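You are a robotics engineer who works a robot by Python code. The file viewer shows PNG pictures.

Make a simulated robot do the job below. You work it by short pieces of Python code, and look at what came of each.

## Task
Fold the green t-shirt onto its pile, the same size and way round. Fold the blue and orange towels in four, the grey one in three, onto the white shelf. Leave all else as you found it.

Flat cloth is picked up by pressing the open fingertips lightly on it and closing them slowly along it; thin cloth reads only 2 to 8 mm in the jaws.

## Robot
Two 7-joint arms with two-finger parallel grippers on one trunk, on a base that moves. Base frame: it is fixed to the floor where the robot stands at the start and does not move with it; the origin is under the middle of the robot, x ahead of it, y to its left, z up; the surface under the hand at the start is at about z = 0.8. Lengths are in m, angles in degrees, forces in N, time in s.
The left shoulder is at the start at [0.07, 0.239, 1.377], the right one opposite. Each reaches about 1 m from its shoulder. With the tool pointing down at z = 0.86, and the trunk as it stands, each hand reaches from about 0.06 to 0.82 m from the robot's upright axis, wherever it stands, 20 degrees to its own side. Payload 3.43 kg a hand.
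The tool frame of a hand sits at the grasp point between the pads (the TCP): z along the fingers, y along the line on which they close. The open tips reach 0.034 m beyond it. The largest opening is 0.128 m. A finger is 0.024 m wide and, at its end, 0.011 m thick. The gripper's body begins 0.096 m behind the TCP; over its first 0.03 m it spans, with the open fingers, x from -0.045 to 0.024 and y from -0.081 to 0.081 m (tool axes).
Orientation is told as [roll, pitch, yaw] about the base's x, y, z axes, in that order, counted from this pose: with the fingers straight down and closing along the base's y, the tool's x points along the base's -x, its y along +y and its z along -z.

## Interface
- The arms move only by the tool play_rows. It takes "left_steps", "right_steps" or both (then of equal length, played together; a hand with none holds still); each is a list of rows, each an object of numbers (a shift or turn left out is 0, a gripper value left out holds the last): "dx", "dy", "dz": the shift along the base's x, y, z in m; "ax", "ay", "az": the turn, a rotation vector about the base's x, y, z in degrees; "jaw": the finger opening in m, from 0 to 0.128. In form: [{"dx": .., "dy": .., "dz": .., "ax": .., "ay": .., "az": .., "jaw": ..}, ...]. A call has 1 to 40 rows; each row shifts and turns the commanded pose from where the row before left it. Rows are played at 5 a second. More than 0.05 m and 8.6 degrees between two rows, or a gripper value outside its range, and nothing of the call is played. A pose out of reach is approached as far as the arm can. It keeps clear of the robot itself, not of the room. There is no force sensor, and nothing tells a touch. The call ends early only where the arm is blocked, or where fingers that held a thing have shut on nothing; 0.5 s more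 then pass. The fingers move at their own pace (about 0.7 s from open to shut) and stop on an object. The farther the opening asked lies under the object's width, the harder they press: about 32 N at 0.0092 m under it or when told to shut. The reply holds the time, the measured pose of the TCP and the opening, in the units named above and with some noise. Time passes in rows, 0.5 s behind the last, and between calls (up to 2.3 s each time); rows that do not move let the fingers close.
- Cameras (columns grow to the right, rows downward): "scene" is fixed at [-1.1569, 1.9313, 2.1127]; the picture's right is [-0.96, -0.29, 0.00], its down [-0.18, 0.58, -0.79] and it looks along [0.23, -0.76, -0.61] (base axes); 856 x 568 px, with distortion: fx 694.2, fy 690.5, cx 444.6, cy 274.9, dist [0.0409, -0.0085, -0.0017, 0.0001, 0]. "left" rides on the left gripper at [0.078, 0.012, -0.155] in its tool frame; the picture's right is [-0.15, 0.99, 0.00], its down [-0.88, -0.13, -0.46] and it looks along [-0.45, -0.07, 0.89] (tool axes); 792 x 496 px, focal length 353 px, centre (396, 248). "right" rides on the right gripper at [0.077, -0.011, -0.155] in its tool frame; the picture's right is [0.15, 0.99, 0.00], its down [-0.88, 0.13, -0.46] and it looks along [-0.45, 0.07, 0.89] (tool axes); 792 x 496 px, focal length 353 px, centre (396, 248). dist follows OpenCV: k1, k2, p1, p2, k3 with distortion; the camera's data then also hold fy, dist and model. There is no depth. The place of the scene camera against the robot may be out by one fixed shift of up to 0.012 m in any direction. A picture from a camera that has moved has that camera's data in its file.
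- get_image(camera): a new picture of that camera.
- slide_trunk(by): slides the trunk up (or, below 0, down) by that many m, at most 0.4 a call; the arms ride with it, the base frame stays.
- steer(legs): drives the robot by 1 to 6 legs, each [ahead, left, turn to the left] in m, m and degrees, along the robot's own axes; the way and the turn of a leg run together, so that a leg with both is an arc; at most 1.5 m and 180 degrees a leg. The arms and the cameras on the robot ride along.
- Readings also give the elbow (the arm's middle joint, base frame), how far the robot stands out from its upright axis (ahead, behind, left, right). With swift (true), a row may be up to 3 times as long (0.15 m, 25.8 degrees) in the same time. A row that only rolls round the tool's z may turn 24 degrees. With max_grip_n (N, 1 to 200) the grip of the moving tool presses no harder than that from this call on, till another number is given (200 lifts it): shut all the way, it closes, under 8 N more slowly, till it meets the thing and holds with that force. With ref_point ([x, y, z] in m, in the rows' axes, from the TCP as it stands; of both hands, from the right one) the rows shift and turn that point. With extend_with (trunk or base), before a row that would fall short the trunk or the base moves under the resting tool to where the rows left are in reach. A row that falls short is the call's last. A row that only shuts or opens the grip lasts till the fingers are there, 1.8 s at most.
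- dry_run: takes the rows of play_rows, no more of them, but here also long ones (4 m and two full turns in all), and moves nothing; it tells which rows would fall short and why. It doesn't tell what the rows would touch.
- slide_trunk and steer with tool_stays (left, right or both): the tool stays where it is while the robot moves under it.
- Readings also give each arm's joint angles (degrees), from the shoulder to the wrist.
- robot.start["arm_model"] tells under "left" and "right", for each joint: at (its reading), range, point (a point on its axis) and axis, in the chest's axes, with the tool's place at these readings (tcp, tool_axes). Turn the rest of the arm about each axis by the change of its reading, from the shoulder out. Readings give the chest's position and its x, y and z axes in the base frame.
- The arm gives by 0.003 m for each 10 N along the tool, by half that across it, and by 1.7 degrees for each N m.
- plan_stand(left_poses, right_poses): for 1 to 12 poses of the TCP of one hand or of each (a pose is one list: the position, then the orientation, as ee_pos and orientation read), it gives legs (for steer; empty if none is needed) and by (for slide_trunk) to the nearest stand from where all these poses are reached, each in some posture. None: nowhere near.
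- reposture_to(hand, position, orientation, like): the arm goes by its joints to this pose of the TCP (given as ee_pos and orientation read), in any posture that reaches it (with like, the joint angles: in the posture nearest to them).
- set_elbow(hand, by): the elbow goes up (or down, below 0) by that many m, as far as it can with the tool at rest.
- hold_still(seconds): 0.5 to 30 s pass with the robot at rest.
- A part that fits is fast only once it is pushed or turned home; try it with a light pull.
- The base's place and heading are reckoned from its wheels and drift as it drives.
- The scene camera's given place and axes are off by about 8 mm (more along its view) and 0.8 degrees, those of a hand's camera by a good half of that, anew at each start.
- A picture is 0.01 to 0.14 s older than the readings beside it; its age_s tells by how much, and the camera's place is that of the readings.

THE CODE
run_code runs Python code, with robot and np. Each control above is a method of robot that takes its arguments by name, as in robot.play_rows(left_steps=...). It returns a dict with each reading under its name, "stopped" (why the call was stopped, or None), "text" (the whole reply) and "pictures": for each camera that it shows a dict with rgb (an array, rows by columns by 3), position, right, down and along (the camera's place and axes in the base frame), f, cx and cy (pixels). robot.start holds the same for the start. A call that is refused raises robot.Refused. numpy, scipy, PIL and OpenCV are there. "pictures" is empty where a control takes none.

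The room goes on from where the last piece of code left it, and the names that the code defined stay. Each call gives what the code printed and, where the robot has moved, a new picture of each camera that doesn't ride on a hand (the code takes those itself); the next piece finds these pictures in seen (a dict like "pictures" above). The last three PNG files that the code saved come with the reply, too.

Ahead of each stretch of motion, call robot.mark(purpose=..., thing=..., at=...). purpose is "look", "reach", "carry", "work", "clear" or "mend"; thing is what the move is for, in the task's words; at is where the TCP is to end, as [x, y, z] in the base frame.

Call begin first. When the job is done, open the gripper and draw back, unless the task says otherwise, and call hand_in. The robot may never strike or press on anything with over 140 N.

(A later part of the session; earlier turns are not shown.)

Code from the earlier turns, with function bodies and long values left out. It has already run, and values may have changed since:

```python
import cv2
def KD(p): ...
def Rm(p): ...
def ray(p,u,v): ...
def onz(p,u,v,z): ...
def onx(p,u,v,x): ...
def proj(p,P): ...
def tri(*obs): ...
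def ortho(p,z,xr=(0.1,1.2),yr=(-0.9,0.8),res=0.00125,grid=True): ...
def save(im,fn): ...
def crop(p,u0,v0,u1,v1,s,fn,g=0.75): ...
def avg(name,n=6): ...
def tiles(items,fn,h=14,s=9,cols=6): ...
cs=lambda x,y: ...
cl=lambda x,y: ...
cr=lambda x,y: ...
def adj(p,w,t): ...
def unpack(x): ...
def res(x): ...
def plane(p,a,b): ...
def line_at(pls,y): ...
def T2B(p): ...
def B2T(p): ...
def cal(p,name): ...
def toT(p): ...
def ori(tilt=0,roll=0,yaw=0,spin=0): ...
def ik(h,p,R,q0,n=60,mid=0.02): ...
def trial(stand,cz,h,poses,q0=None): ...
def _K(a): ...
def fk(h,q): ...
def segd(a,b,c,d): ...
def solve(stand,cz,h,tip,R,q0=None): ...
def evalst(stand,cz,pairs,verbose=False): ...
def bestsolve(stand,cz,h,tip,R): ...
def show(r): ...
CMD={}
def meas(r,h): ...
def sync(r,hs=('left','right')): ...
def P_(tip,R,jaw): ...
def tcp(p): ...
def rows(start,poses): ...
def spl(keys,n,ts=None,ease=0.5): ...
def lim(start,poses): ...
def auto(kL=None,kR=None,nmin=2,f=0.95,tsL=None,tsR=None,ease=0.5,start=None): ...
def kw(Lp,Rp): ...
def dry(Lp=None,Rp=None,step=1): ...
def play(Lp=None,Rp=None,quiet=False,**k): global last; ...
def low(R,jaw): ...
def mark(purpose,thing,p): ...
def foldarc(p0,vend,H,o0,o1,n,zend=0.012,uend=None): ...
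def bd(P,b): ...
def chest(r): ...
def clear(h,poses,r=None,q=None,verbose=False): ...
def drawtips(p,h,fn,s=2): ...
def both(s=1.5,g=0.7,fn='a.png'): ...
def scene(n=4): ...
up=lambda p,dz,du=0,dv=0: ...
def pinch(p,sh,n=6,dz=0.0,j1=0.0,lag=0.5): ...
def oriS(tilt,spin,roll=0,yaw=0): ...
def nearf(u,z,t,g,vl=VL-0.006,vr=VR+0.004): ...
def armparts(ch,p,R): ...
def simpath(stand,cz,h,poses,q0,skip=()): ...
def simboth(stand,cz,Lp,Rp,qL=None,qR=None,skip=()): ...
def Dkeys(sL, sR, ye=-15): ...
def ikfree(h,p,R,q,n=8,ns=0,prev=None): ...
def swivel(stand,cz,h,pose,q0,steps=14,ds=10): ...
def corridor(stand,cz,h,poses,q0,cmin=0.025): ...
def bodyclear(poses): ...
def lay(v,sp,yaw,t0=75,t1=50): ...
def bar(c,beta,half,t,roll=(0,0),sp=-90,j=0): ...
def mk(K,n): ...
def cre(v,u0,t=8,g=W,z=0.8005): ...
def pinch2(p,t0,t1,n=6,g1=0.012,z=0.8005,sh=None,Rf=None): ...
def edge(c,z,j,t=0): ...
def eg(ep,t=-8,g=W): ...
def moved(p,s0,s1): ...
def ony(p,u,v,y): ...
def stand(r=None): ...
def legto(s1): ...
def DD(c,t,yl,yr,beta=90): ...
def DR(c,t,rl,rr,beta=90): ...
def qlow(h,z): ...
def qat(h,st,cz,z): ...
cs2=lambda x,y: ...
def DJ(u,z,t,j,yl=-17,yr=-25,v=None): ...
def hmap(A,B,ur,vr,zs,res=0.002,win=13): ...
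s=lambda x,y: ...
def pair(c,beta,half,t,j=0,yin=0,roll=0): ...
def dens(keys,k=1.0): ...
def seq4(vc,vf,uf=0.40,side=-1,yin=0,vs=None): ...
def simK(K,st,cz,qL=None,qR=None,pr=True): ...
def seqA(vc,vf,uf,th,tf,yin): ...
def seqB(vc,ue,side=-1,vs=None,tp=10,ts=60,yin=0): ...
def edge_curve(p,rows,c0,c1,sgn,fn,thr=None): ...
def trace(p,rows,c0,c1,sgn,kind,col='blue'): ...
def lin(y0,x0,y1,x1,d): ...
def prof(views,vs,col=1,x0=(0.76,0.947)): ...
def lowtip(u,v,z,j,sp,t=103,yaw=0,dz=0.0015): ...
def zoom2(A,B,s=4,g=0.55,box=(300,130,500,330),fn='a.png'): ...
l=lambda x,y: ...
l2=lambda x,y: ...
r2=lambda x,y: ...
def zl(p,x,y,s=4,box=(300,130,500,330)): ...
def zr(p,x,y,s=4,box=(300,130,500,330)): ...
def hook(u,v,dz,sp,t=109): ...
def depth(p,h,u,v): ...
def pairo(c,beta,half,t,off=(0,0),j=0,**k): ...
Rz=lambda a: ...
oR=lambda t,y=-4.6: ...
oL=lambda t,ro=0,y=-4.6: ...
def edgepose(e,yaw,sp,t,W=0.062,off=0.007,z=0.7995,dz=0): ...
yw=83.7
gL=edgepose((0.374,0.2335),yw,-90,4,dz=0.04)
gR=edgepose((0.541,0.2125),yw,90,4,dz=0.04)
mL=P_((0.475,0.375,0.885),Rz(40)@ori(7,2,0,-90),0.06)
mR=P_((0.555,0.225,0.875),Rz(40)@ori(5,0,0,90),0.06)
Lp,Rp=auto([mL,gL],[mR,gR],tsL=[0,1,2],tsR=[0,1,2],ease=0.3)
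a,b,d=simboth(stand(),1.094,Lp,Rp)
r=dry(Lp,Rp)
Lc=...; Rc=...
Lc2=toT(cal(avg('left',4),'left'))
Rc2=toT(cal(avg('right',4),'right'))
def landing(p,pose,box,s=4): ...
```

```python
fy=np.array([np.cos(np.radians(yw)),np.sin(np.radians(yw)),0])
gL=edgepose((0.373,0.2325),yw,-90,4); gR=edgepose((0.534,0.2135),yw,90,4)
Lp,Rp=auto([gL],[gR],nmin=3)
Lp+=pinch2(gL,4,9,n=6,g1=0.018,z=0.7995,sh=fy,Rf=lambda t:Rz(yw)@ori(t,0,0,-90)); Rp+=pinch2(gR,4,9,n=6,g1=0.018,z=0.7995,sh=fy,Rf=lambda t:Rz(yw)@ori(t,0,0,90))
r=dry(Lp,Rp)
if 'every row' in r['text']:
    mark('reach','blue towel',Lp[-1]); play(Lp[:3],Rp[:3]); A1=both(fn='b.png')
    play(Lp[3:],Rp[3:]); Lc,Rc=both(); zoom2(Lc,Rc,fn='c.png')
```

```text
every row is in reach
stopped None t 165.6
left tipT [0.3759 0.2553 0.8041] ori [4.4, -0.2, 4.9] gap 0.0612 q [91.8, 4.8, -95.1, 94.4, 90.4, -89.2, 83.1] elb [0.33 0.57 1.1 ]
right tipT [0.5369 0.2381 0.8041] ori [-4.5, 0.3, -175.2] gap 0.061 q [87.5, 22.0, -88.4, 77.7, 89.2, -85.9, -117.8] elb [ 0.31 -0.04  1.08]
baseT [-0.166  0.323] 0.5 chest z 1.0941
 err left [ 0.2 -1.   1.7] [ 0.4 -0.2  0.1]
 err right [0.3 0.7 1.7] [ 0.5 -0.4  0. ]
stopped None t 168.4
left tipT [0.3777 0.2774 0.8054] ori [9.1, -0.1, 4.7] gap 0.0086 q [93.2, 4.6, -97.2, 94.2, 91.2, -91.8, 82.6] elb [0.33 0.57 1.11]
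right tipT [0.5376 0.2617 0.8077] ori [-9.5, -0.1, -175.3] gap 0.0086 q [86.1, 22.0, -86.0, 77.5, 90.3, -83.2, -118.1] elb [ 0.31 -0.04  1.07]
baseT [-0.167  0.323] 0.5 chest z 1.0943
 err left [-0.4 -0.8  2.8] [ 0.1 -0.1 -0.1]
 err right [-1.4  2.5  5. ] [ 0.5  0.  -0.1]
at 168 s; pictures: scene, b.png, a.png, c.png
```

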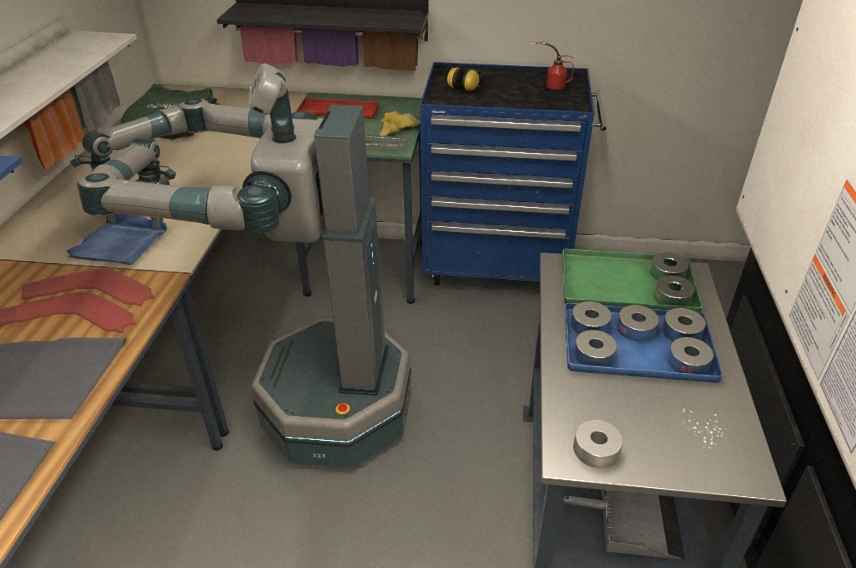

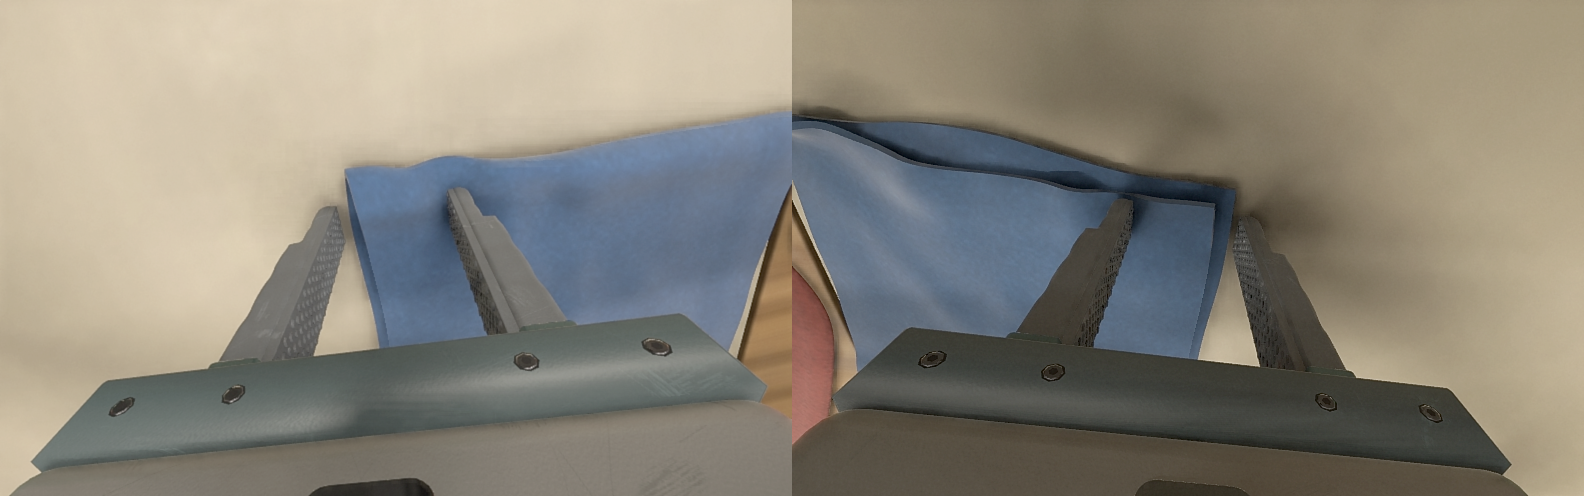

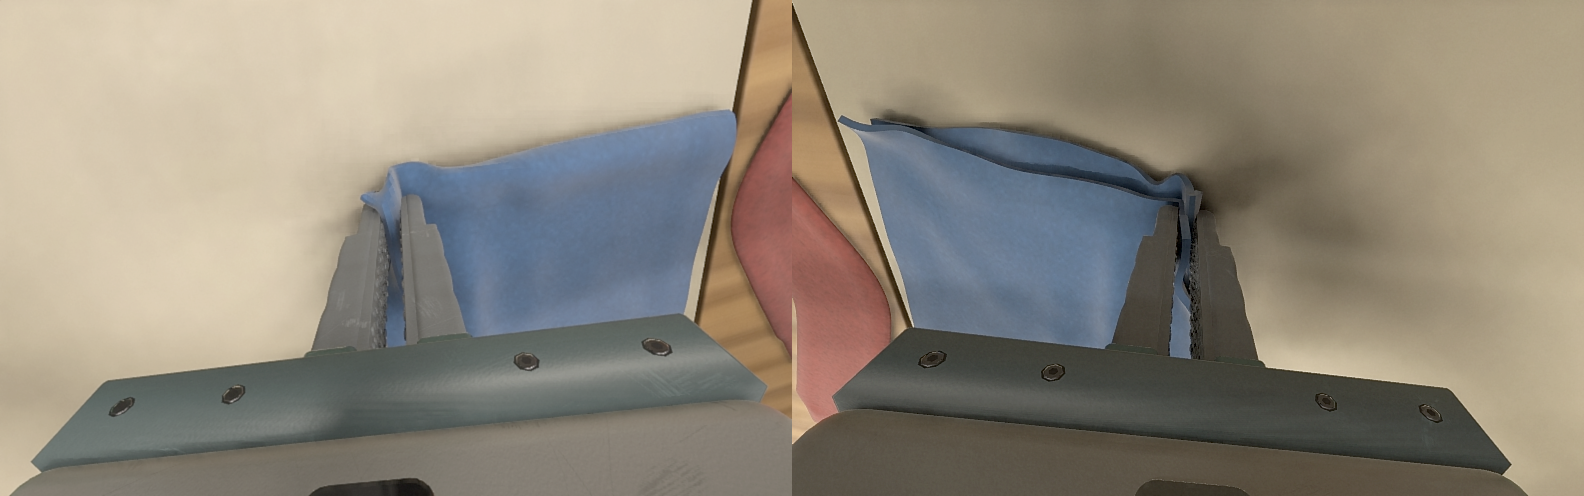

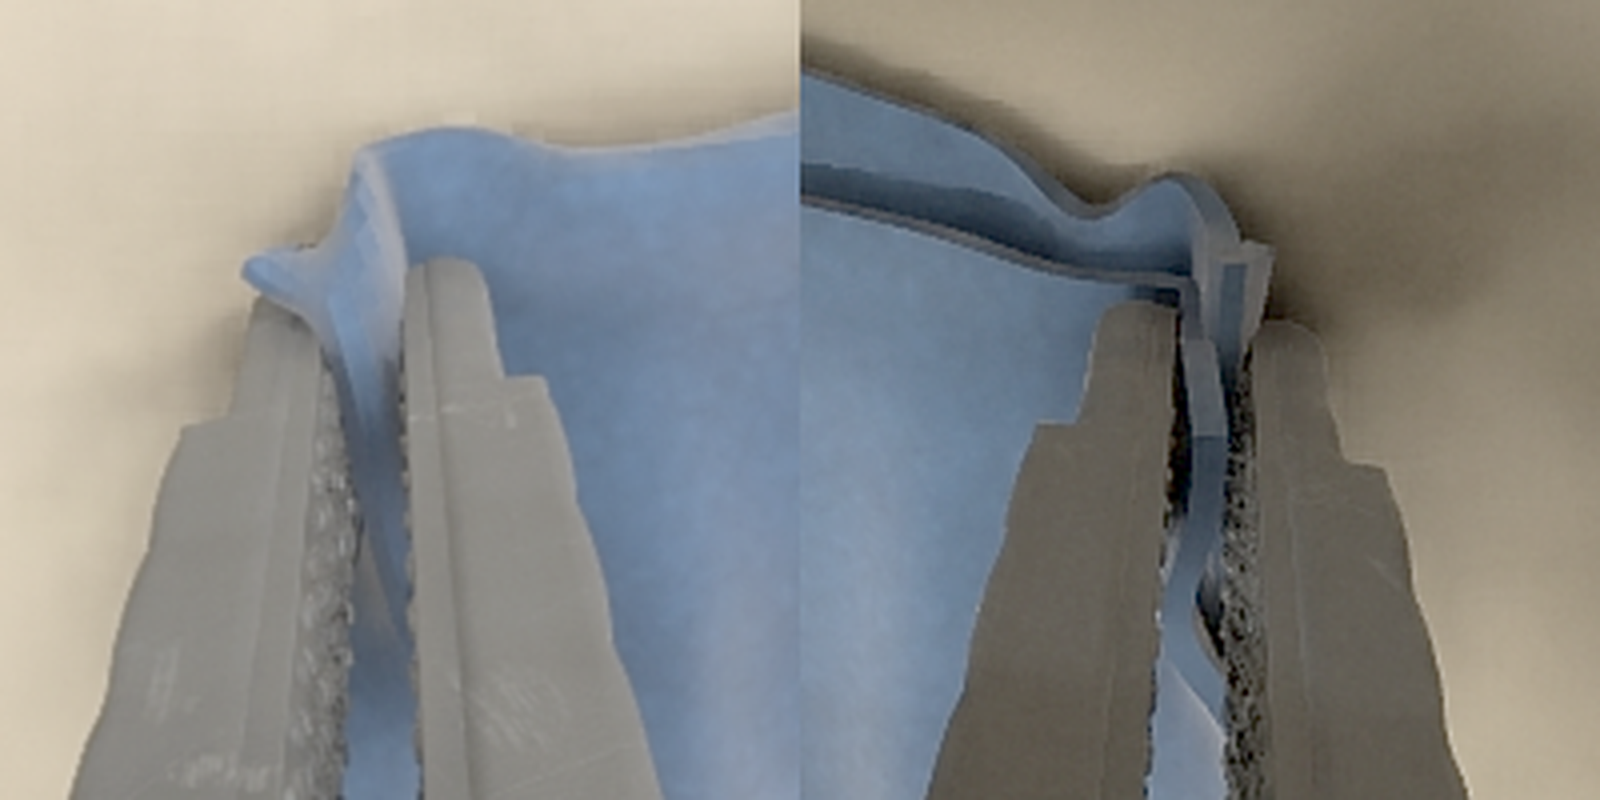

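```python
hs=np.linalg.norm(CMD['left'][0]-CMD['right'][0])/2; print(hs); hs+=0.001
vs=0.345
ks=[pair((0.46,0.315,0.90),170,hs,12),pair((0.475,0.34,1.02),140,hs,22),pair((0.51,vs,1.13),108,hs,38),pair((0.55,vs,1.21),90,hs,52)]
ts=[0,2.5,6.5,10.5,13.5]
Lp,Rp=auto([k[0] for k in ks],[k[1] for k in ks],tsL=ts,tsR=ts,ease=0.3)
print('spacing',np.round([np.linalg.norm(a[0]-b[0]) for a,b in zip(Lp,Rp)],3))
a,b,d=simboth(stand(),1.094,Lp,Rp); print(len(Lp),a[:2],b[:2],d,a[2][-1][1],b[2][-1][1])
# trunk rise and shelf work
for dz in (0.05,0.1,0.15,0.2,0.24):
    a2,b2,d2=simboth(stand(),1.094+dz,[up(Lp[-1],dz)],[up(Rp[-1],dz)],a[3][-1],b[3][-1]); print(dz,a2[1],b2[1])
K={'shelf':[pair((0.55,vs,1.45),90,hs,52),pair((0.68,vs,1.44),90,hs,52),pair((0.80,vs,1.28),90,hs,52),pair((0.745,vs,1.25),90,hs,35),pair((0.68,vs,1.27),90,hs,35)]}
simK(K,stand(),1.334,a[3][-1],b[3][-1])
r=dry(Lp,Rp)
```

```text
0.08105862076300094
spacing [0.163 0.163 0.163 0.164 0.165 0.165 0.164 0.164 0.164 0.164 0.164 0.165
 0.165 0.164 0.163 0.164 0.164 0.164]
18 ((11, 6, 9), (0.133, 'hand', 'table', 0)) ((23, 6, 17), (0.043, 'cam', 'white', 6)) 0.134 [0.22735423 0.7387026  1.30416971] [ 0.26193571 -0.05292905  1.28161472]
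0.05 (0.169, 'hand', 'blue', 0) (0.207, 'hand', 'white', 0)
0.1 (0.199, 'body', 'blue', 0) (0.237, 'hand', 'white', 0)
0.15 (0.233, 'body', 'blue', 0) (0.272, 'hand', 'white', 0)
0.2 (0.272, 'body', 'blue', 0) (0.311, 'hand', 'white', 0)
0.24 (0.305, 'body', 'blue', 0) (0.344, 'hand', 'white', 0)
 shelf  12 L (26, 4, 9) (0.076, 'body', 'white', 7) R (23, 6, 0) (0.076, 'body', 'white', 7) d 0.164
every row is in reach
at 168 s; pictures: scene
```

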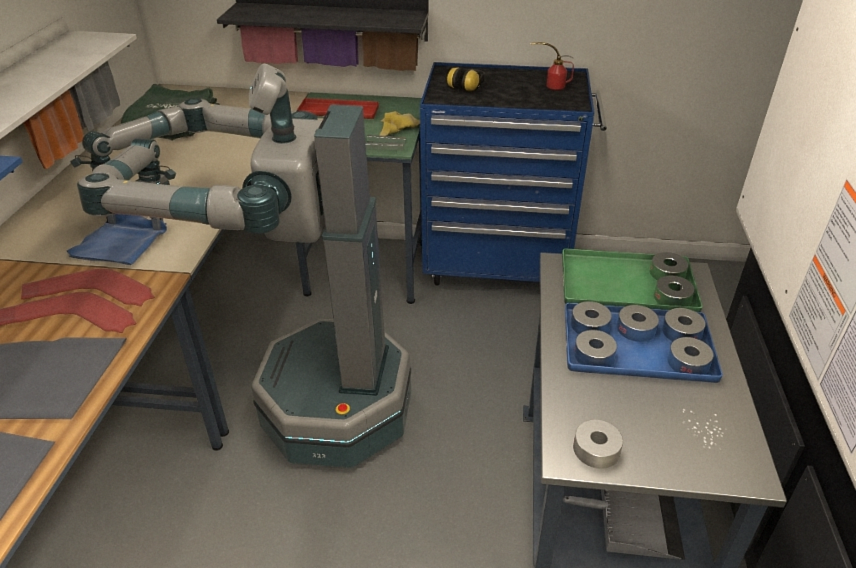

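```python
mark('carry','blue towel',pair((0.745,vs,1.25),90,hs,35)[0]); play(Lp,Rp); Lc,Rc=both()
S=scene(4); crop(S,0,40,200,280,5,'b.png',0.7)
```

```text
stopped None t 172.7
left tipT [0.5498 0.4269 1.209 ] ori [51.7, 0.2, -79.1] gap 0.0084 q [125.4, 28.3, -92.7, 102.6, 73.4, -82.8, -14.8] elb [0.22 0.74 1.32]
right tipT [0.5502 0.2641 1.2091] ori [-52.2, -0.3, 100.9] gap 0.0074 q [117.4, 23.6, -81.6, 100.9, 67.1, -92.5, -14.4] elb [ 0.26 -0.05  1.28]
baseT [-0.166  0.323] 0.5 chest z 1.0943
 err left [-0.2 -0.2 -1. ] [ 0.2  0.3 -0.2]
 err right [ 0.2  1.2 -0.9] [ 0.3 -0.2 -0.2]
at 174 s; pictures: scene, a.png, b.png
```

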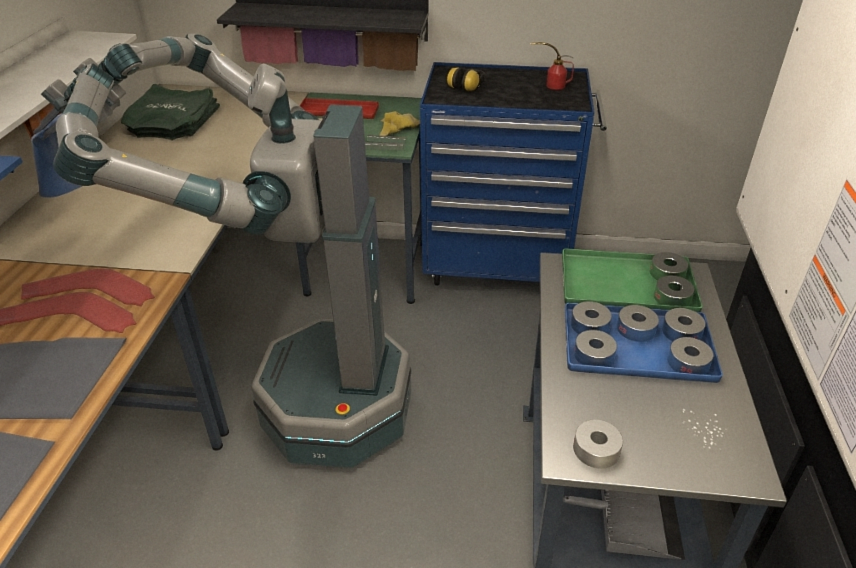

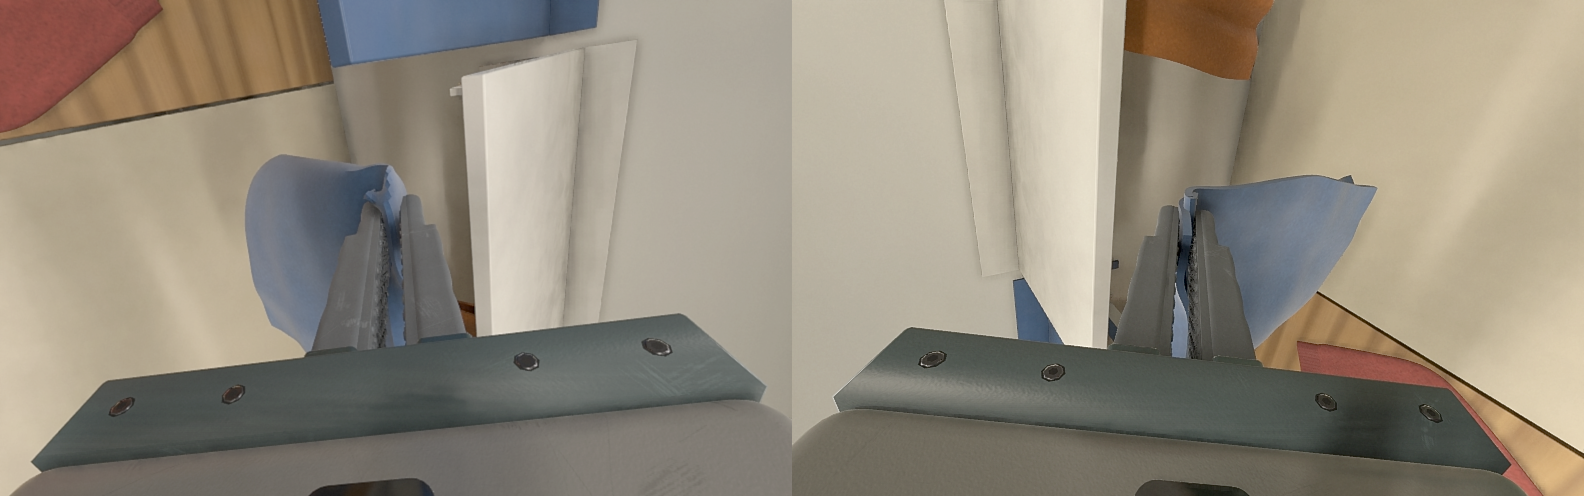

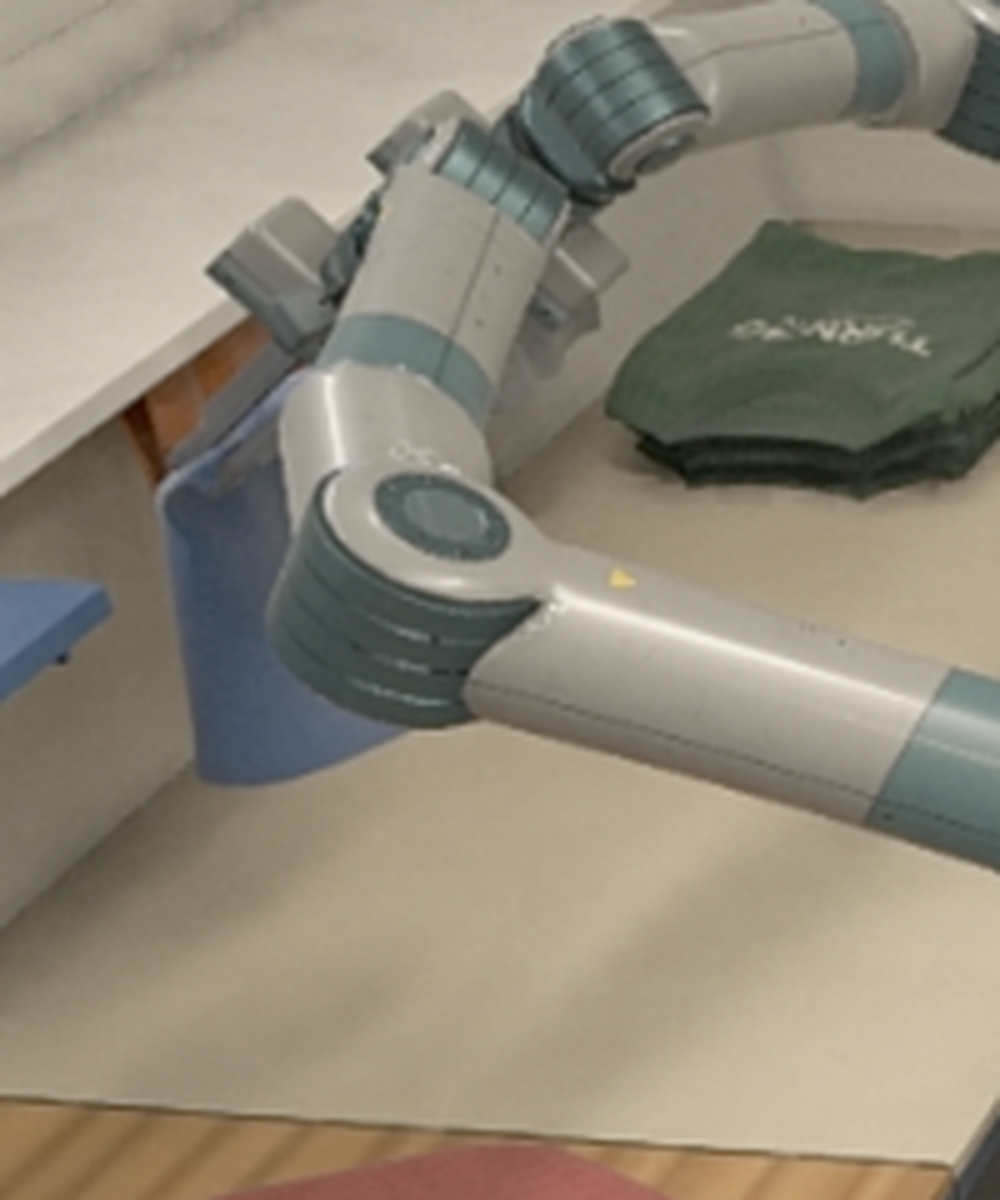

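```python
print(onx(S,40,196,0.56),onx(S,50,197,0.52),onx(Rc,585,187,0.54),onx(Rc,559,176,0.58),tri((Lc,272,325),(Rc,585,187)))
last=robot.slide_trunk(by=0.245); sync(last); show(last); Lc,Rc=both()
```

```text
[0.56       0.51143988 1.04995908] [0.52       0.52503871 1.05784076] [0.54       0.25438268 0.99946369] [0.58       0.25821882 0.97105457] (array([0.5484, 0.2572, 0.9874]), [0.0034, 0.0034])
stopped None t 177.9
left tipT [0.5512 0.4275 1.453 ] ori [52.0, 0.0, -79.0] gap 0.0084 q [125.5, 28.5, -93.1, 103.1, 73.0, -82.5, -14.2] elb [0.22 0.74 1.57]
right tipT [0.5505 0.2644 1.4528] ori [-52.1, -0.2, 101.0] gap 0.0074 q [117.5, 23.7, -82.0, 101.2, 67.3, -92.2, -14.0] elb [ 0.26 -0.06  1.53]
baseT [-0.166  0.323] 0.5 chest z 1.3401
at 178 s; pictures: scene, a.png
```

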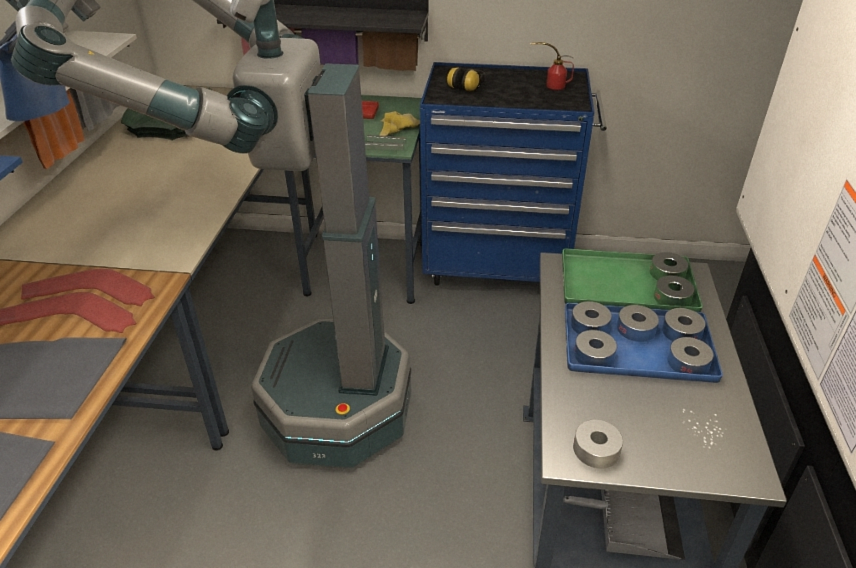

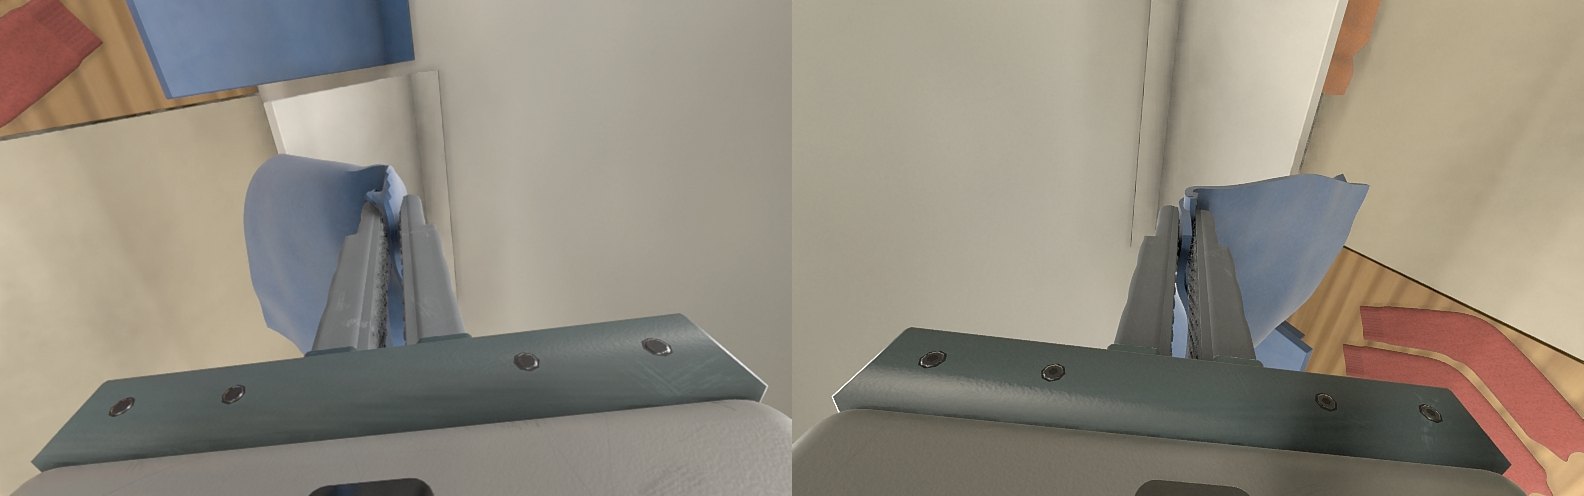

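```python
ks=[pair((0.67,vs,1.445),90,hs,52),pair((0.75,vs,1.385),90,hs,52),pair((0.805,vs,1.31),90,hs,52)]
Lp,Rp=auto([k[0] for k in ks],[k[1] for k in ks],nmin=11,ease=0.4)
a,b,d=simboth(stand(),1.34,Lp,Rp); print(len(Lp),a[:2],b[:2],d); r=dry(Lp,Rp)
if 'every row' in r['text']:
    mark('work','blue towel',Lp[-1]); play(Lp,Rp); Lc,Rc=both(); zoom2(Lc,Rc,box=(200,110,480,370),s=2.8,fn='b.png')
```

```text
11 ((25, 4, 10), (0.106, 'body', 'white', 10)) ((22, 4, 10), (0.106, 'body', 'white', 10)) 0.163
every row is in reach
stopped None t 180.9
left tipT [0.8046 0.4263 1.3117] ori [52.1, 0.1, -79.0] gap 0.0084 q [104.9, 12.3, -97.5, 55.0, 65.5, -57.6, -38.0] elb [0.31 0.63 1.44]
right tipT [0.8048 0.2631 1.3112] ori [-52.1, 0.3, 101.2] gap 0.0074 q [100.7, 8.8, -87.2, 52.3, 57.1, -63.3, -39.5] elb [0.32 0.05 1.42]
baseT [-0.166  0.323] 0.5 chest z 1.3396
 err left [-0.4 -0.7  1.7] [ 0.1 -0.1 -0.1]
 err right [-0.2  0.1  1.2] [-0.3 -0.1  0.1]
at 181 s; pictures: scene, a.png, b.png
```

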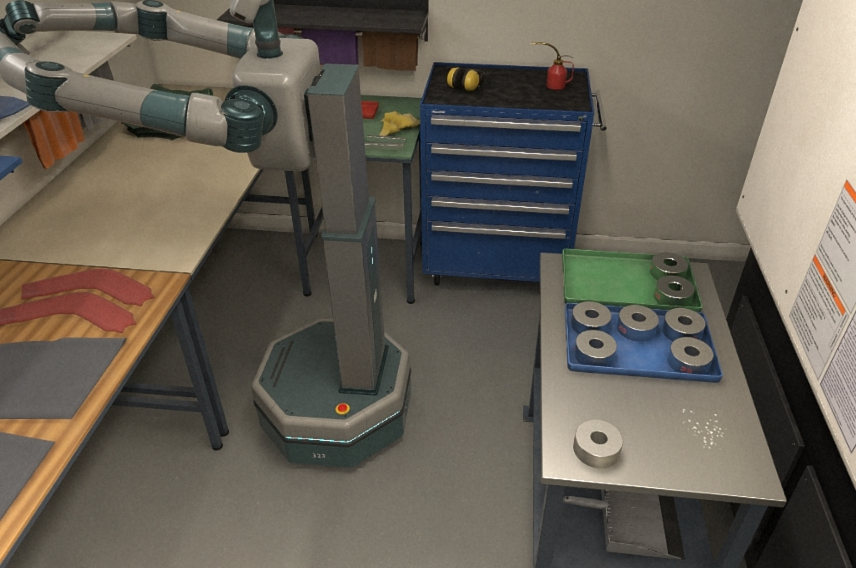

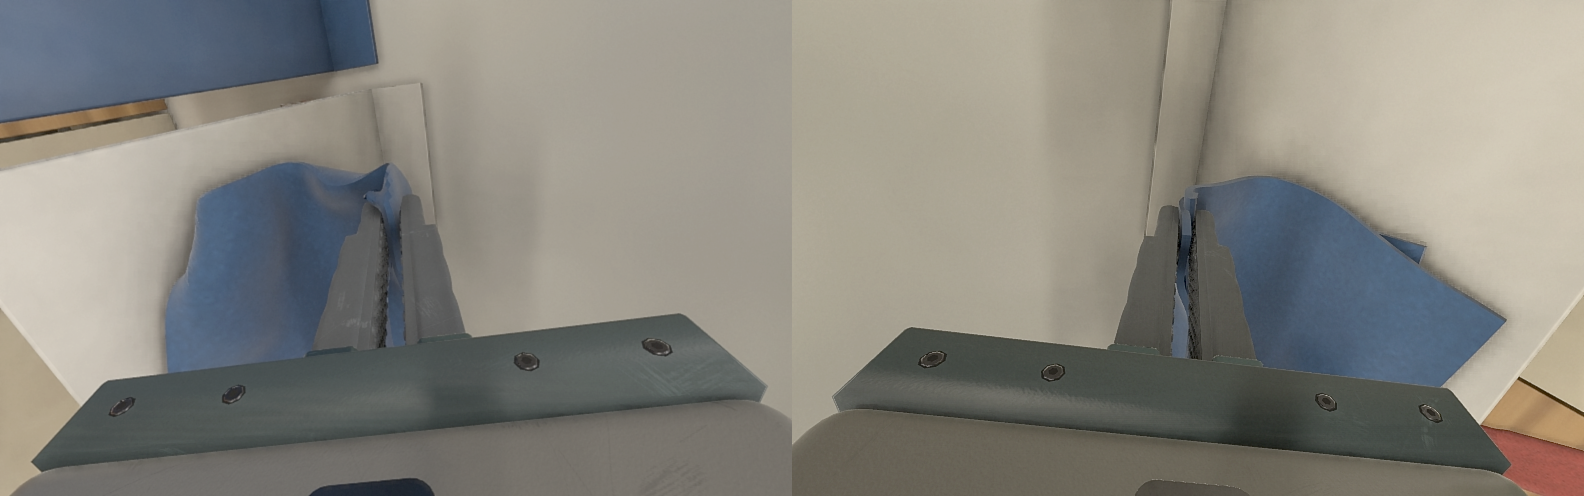

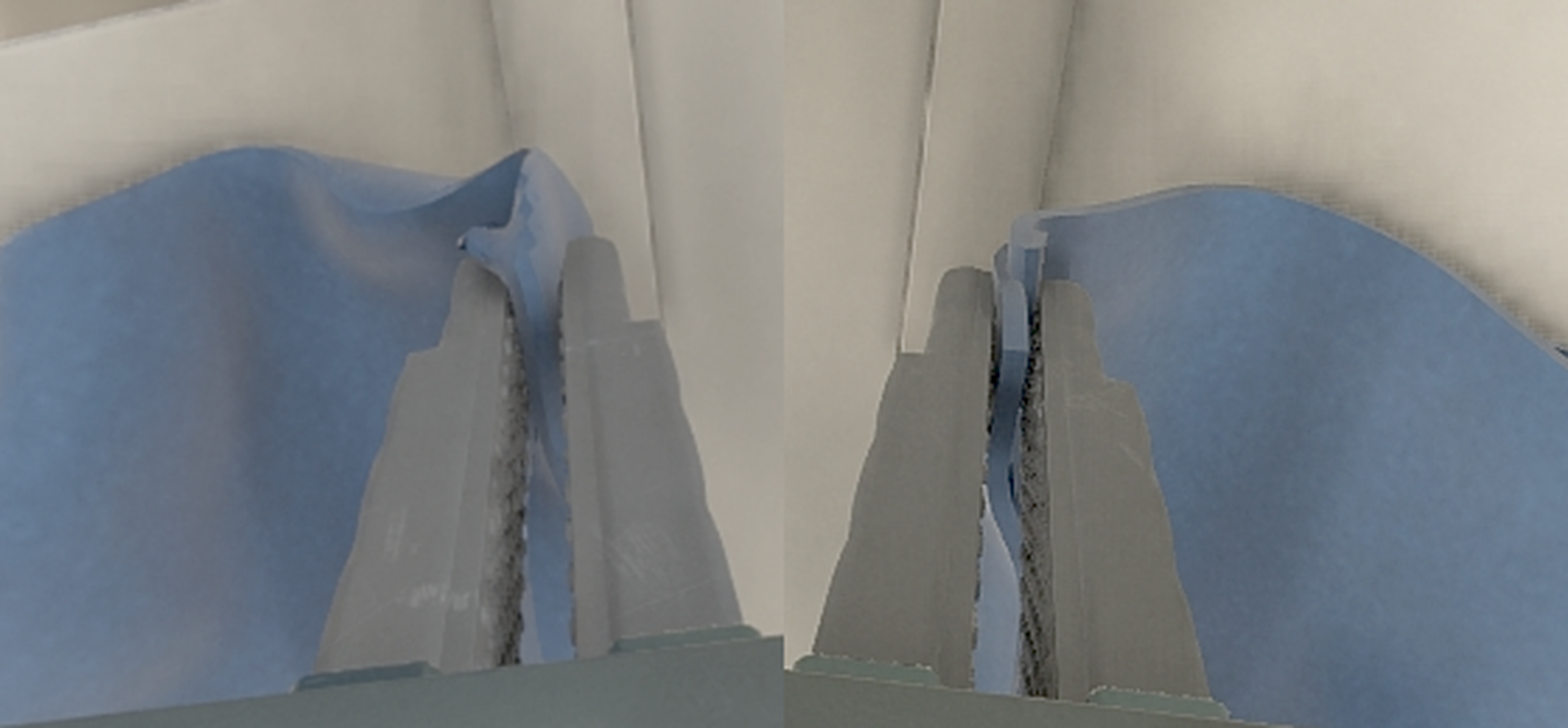

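```python
Ls=toT(cal(avg('left',4),'left')); Rs_=toT(cal(avg('right',4),'right'))
save(np.hstack([ortho(Ls,1.221,(0.60,0.90),(0.18,0.52),0.0005),ortho(Rs_,1.221,(0.60,0.90),(0.18,0.52),0.0005)]),'a.png')
S=scene(6); crop(S,0,70,70,140,12,'b.png',0.7)
print('R upper corner',onz(Rs_,714,320,1.224),'R lower corner',onz(Rs_,634,245,1.22),'L corner',onz(Ls,199,197,1.225),onz(Ls,170,290,1.224),onz(Ls,167,370,1.224),onz(Rs_,650,386,1.224))
print('shelf',onz(Ls,0,170,1.217),onz(Ls,370,88,1.217),onz(Ls,0,305,1.217),onz(Rs_,790,290,1.217),onz(Rs_,690,420,1.217))
crop(Ls,140,130,440,390,4,'c.png',0.6)
```

```text
R upper corner [0.66662035 0.26493041 1.224     ] R lower corner [0.71173346 0.24755285 1.22      ] L corner [0.73936552 0.45253938 1.225     ] [0.70541331 0.40972321 1.224     ] [0.68520053 0.36641674 1.224     ] [0.67260277 0.3153125  1.224     ]
shelf [0.67338423 0.4879214  1.217     ] [0.9072463  0.48807276 1.217     ] [0.64808441 0.43613004 1.217     ] [0.65209376 0.24060156 1.217     ] [0.65131669 0.32393687 1.217     ]
at 181 s; pictures: a.png, b.png, c.png
```

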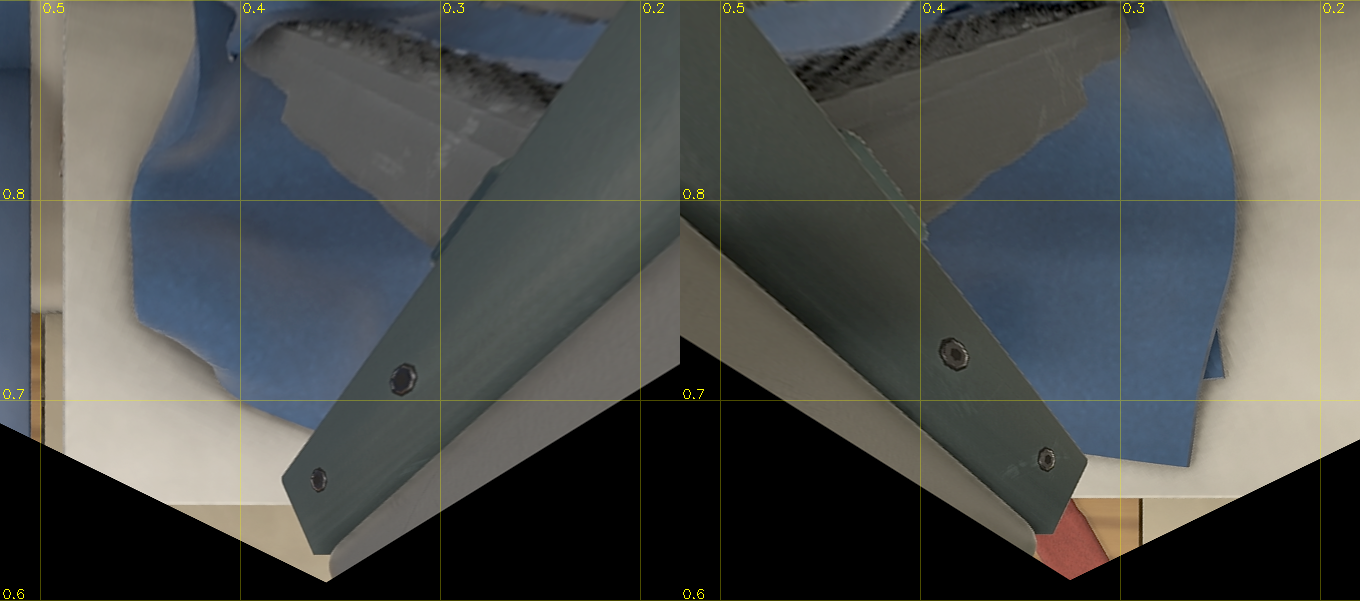

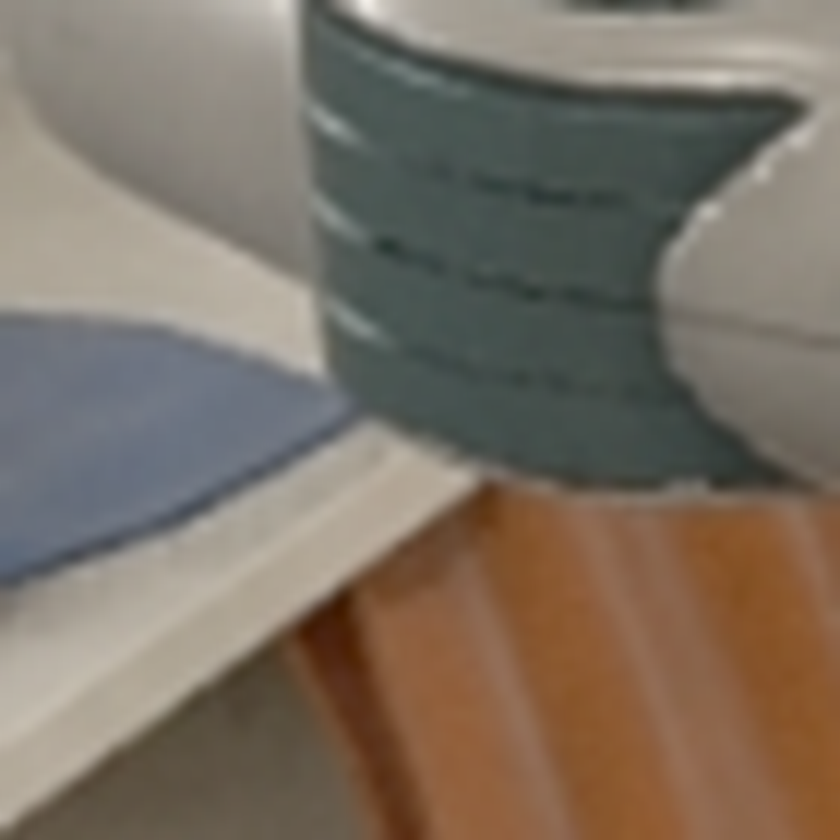

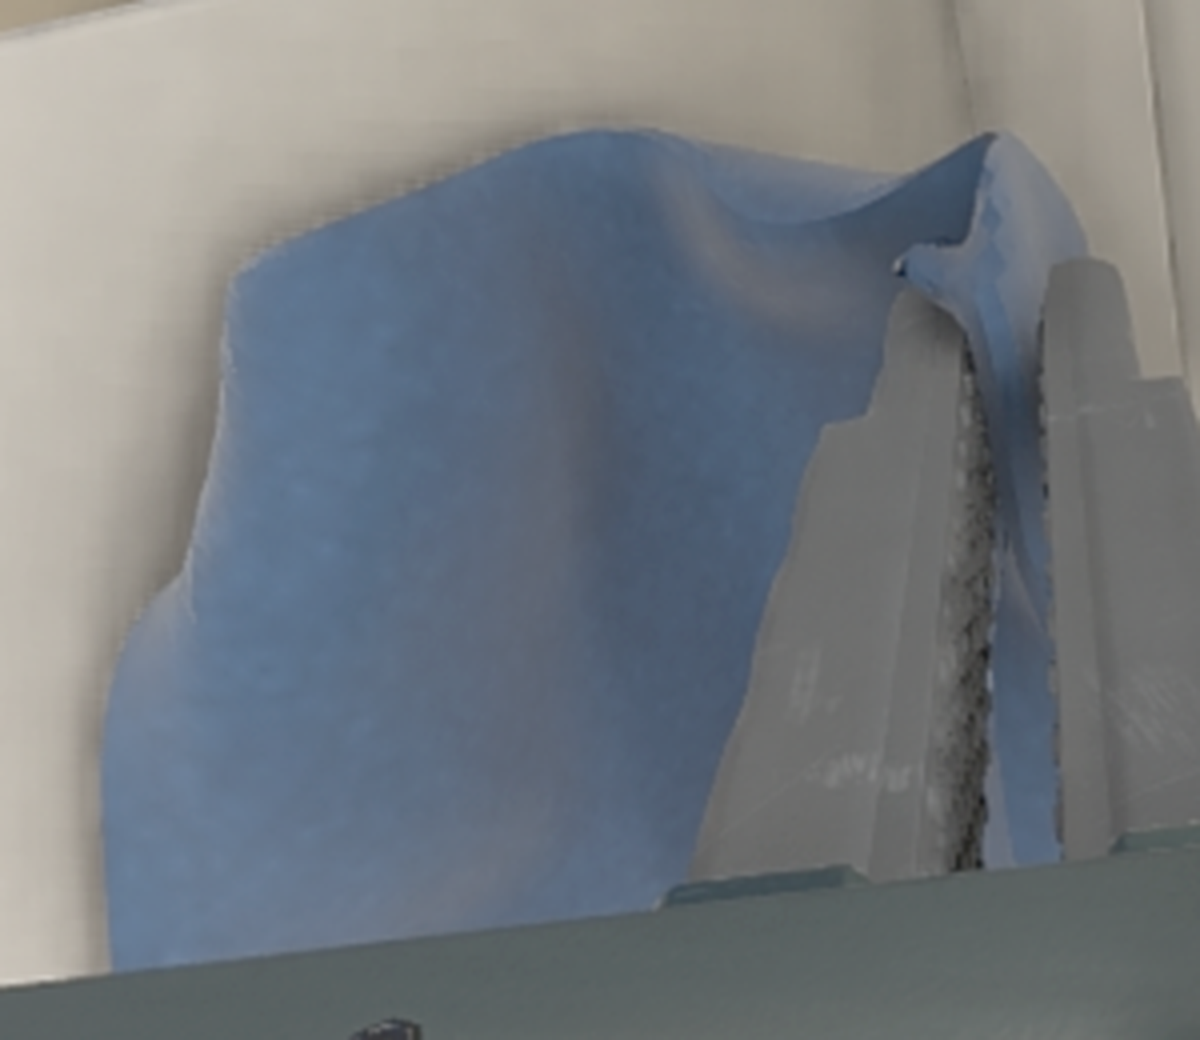

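```python
Ls=toT(cal(avg('left',12),'left')); Rs_=toT(cal(avg('right',12),'right'))
crop(Rs_,560,205,680,305,10,'a.png',0.6); crop(Ls,150,160,270,320,7,'b.png',0.7)
```

```text
at 181 s; pictures: a.png, b.png
```

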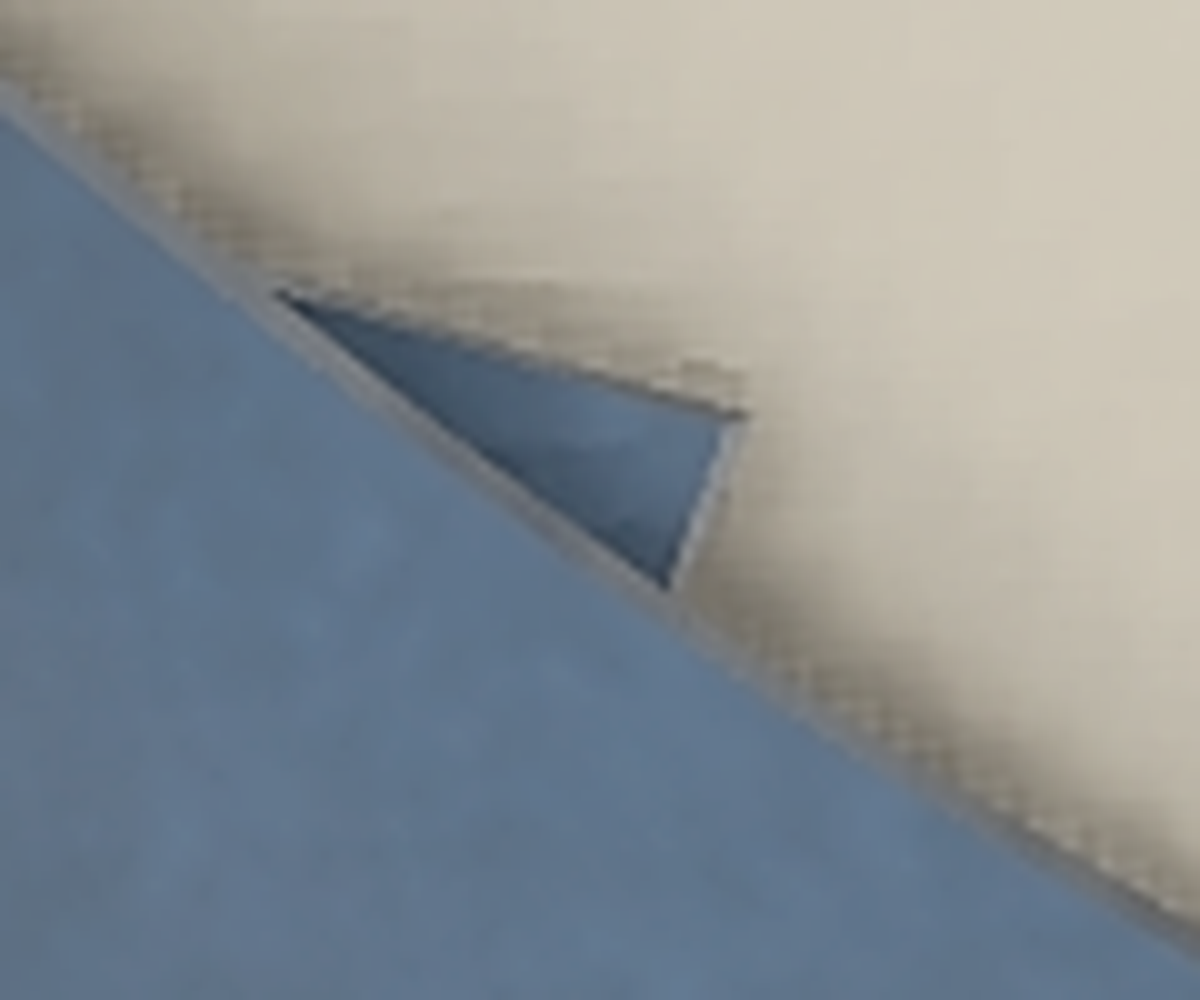

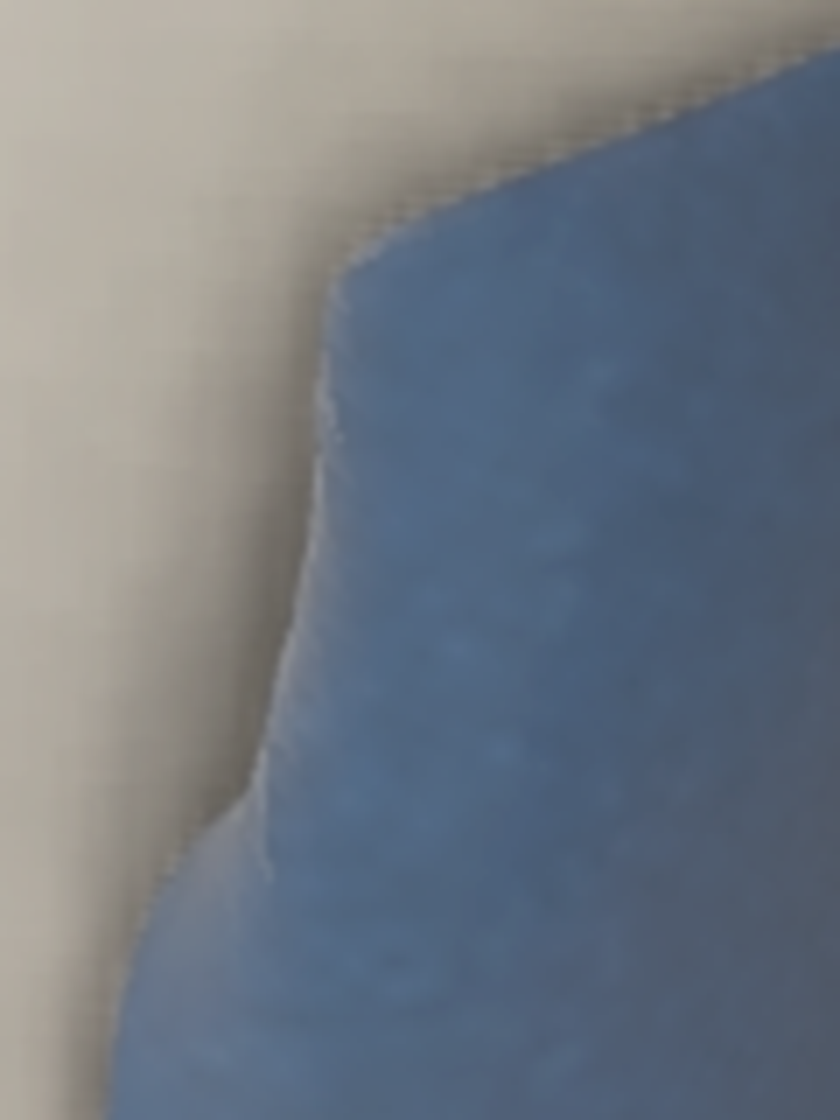

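```python
ks=[pair((u,vs-0.005,z),90,hs,52) for u,z in((0.74,1.41),(0.655,1.452),(0.60,1.41),(0.605,1.34))]
Lp,Rp=auto([k[0] for k in ks],[k[1] for k in ks],nmin=10,ease=0.3)
a,b,d=simboth(stand(),1.34,Lp,Rp); print(len(Lp),a[:2],b[:2],d); r=dry(Lp,Rp)
if 'every row' in r['text']:
    mark('mend','blue towel',Lp[-1]); play(Lp,Rp); Lc,Rc=both(); zoom2(Lc,Rc,box=(200,110,480,370),s=2.8,fn='b.png')
```

```text
10 ((27, 4, 0), (0.134, 'body', 'white', 0)) ((25, 4, 0), (0.134, 'body', 'white', 0)) 0.164
every row is in reach
stopped None t 183.5
left tipT [0.6042 0.4216 1.3415] ori [52.2, 0.1, -79.0] gap 0.0084 q [115.5, 27.5, -98.4, 103.2, 61.3, -76.0, -9.3] elb [0.26 0.74 1.5 ]
right tipT [0.6035 0.2579 1.3413] ori [-52.1, 0.3, 101.2] gap 0.0074 q [107.9, 24.9, -87.7, 101.9, 56.7, -84.9, -12.0] elb [ 0.29 -0.06  1.46]
baseT [-0.166  0.323] 0.5 chest z 1.3391
 err left [-0.8 -0.4  1.5] [ 0.1 -0.2 -0.1]
 err right [-1.5  0.   1.3] [-0.3 -0.1  0.1]
at 184 s; pictures: scene, a.png, b.png
```

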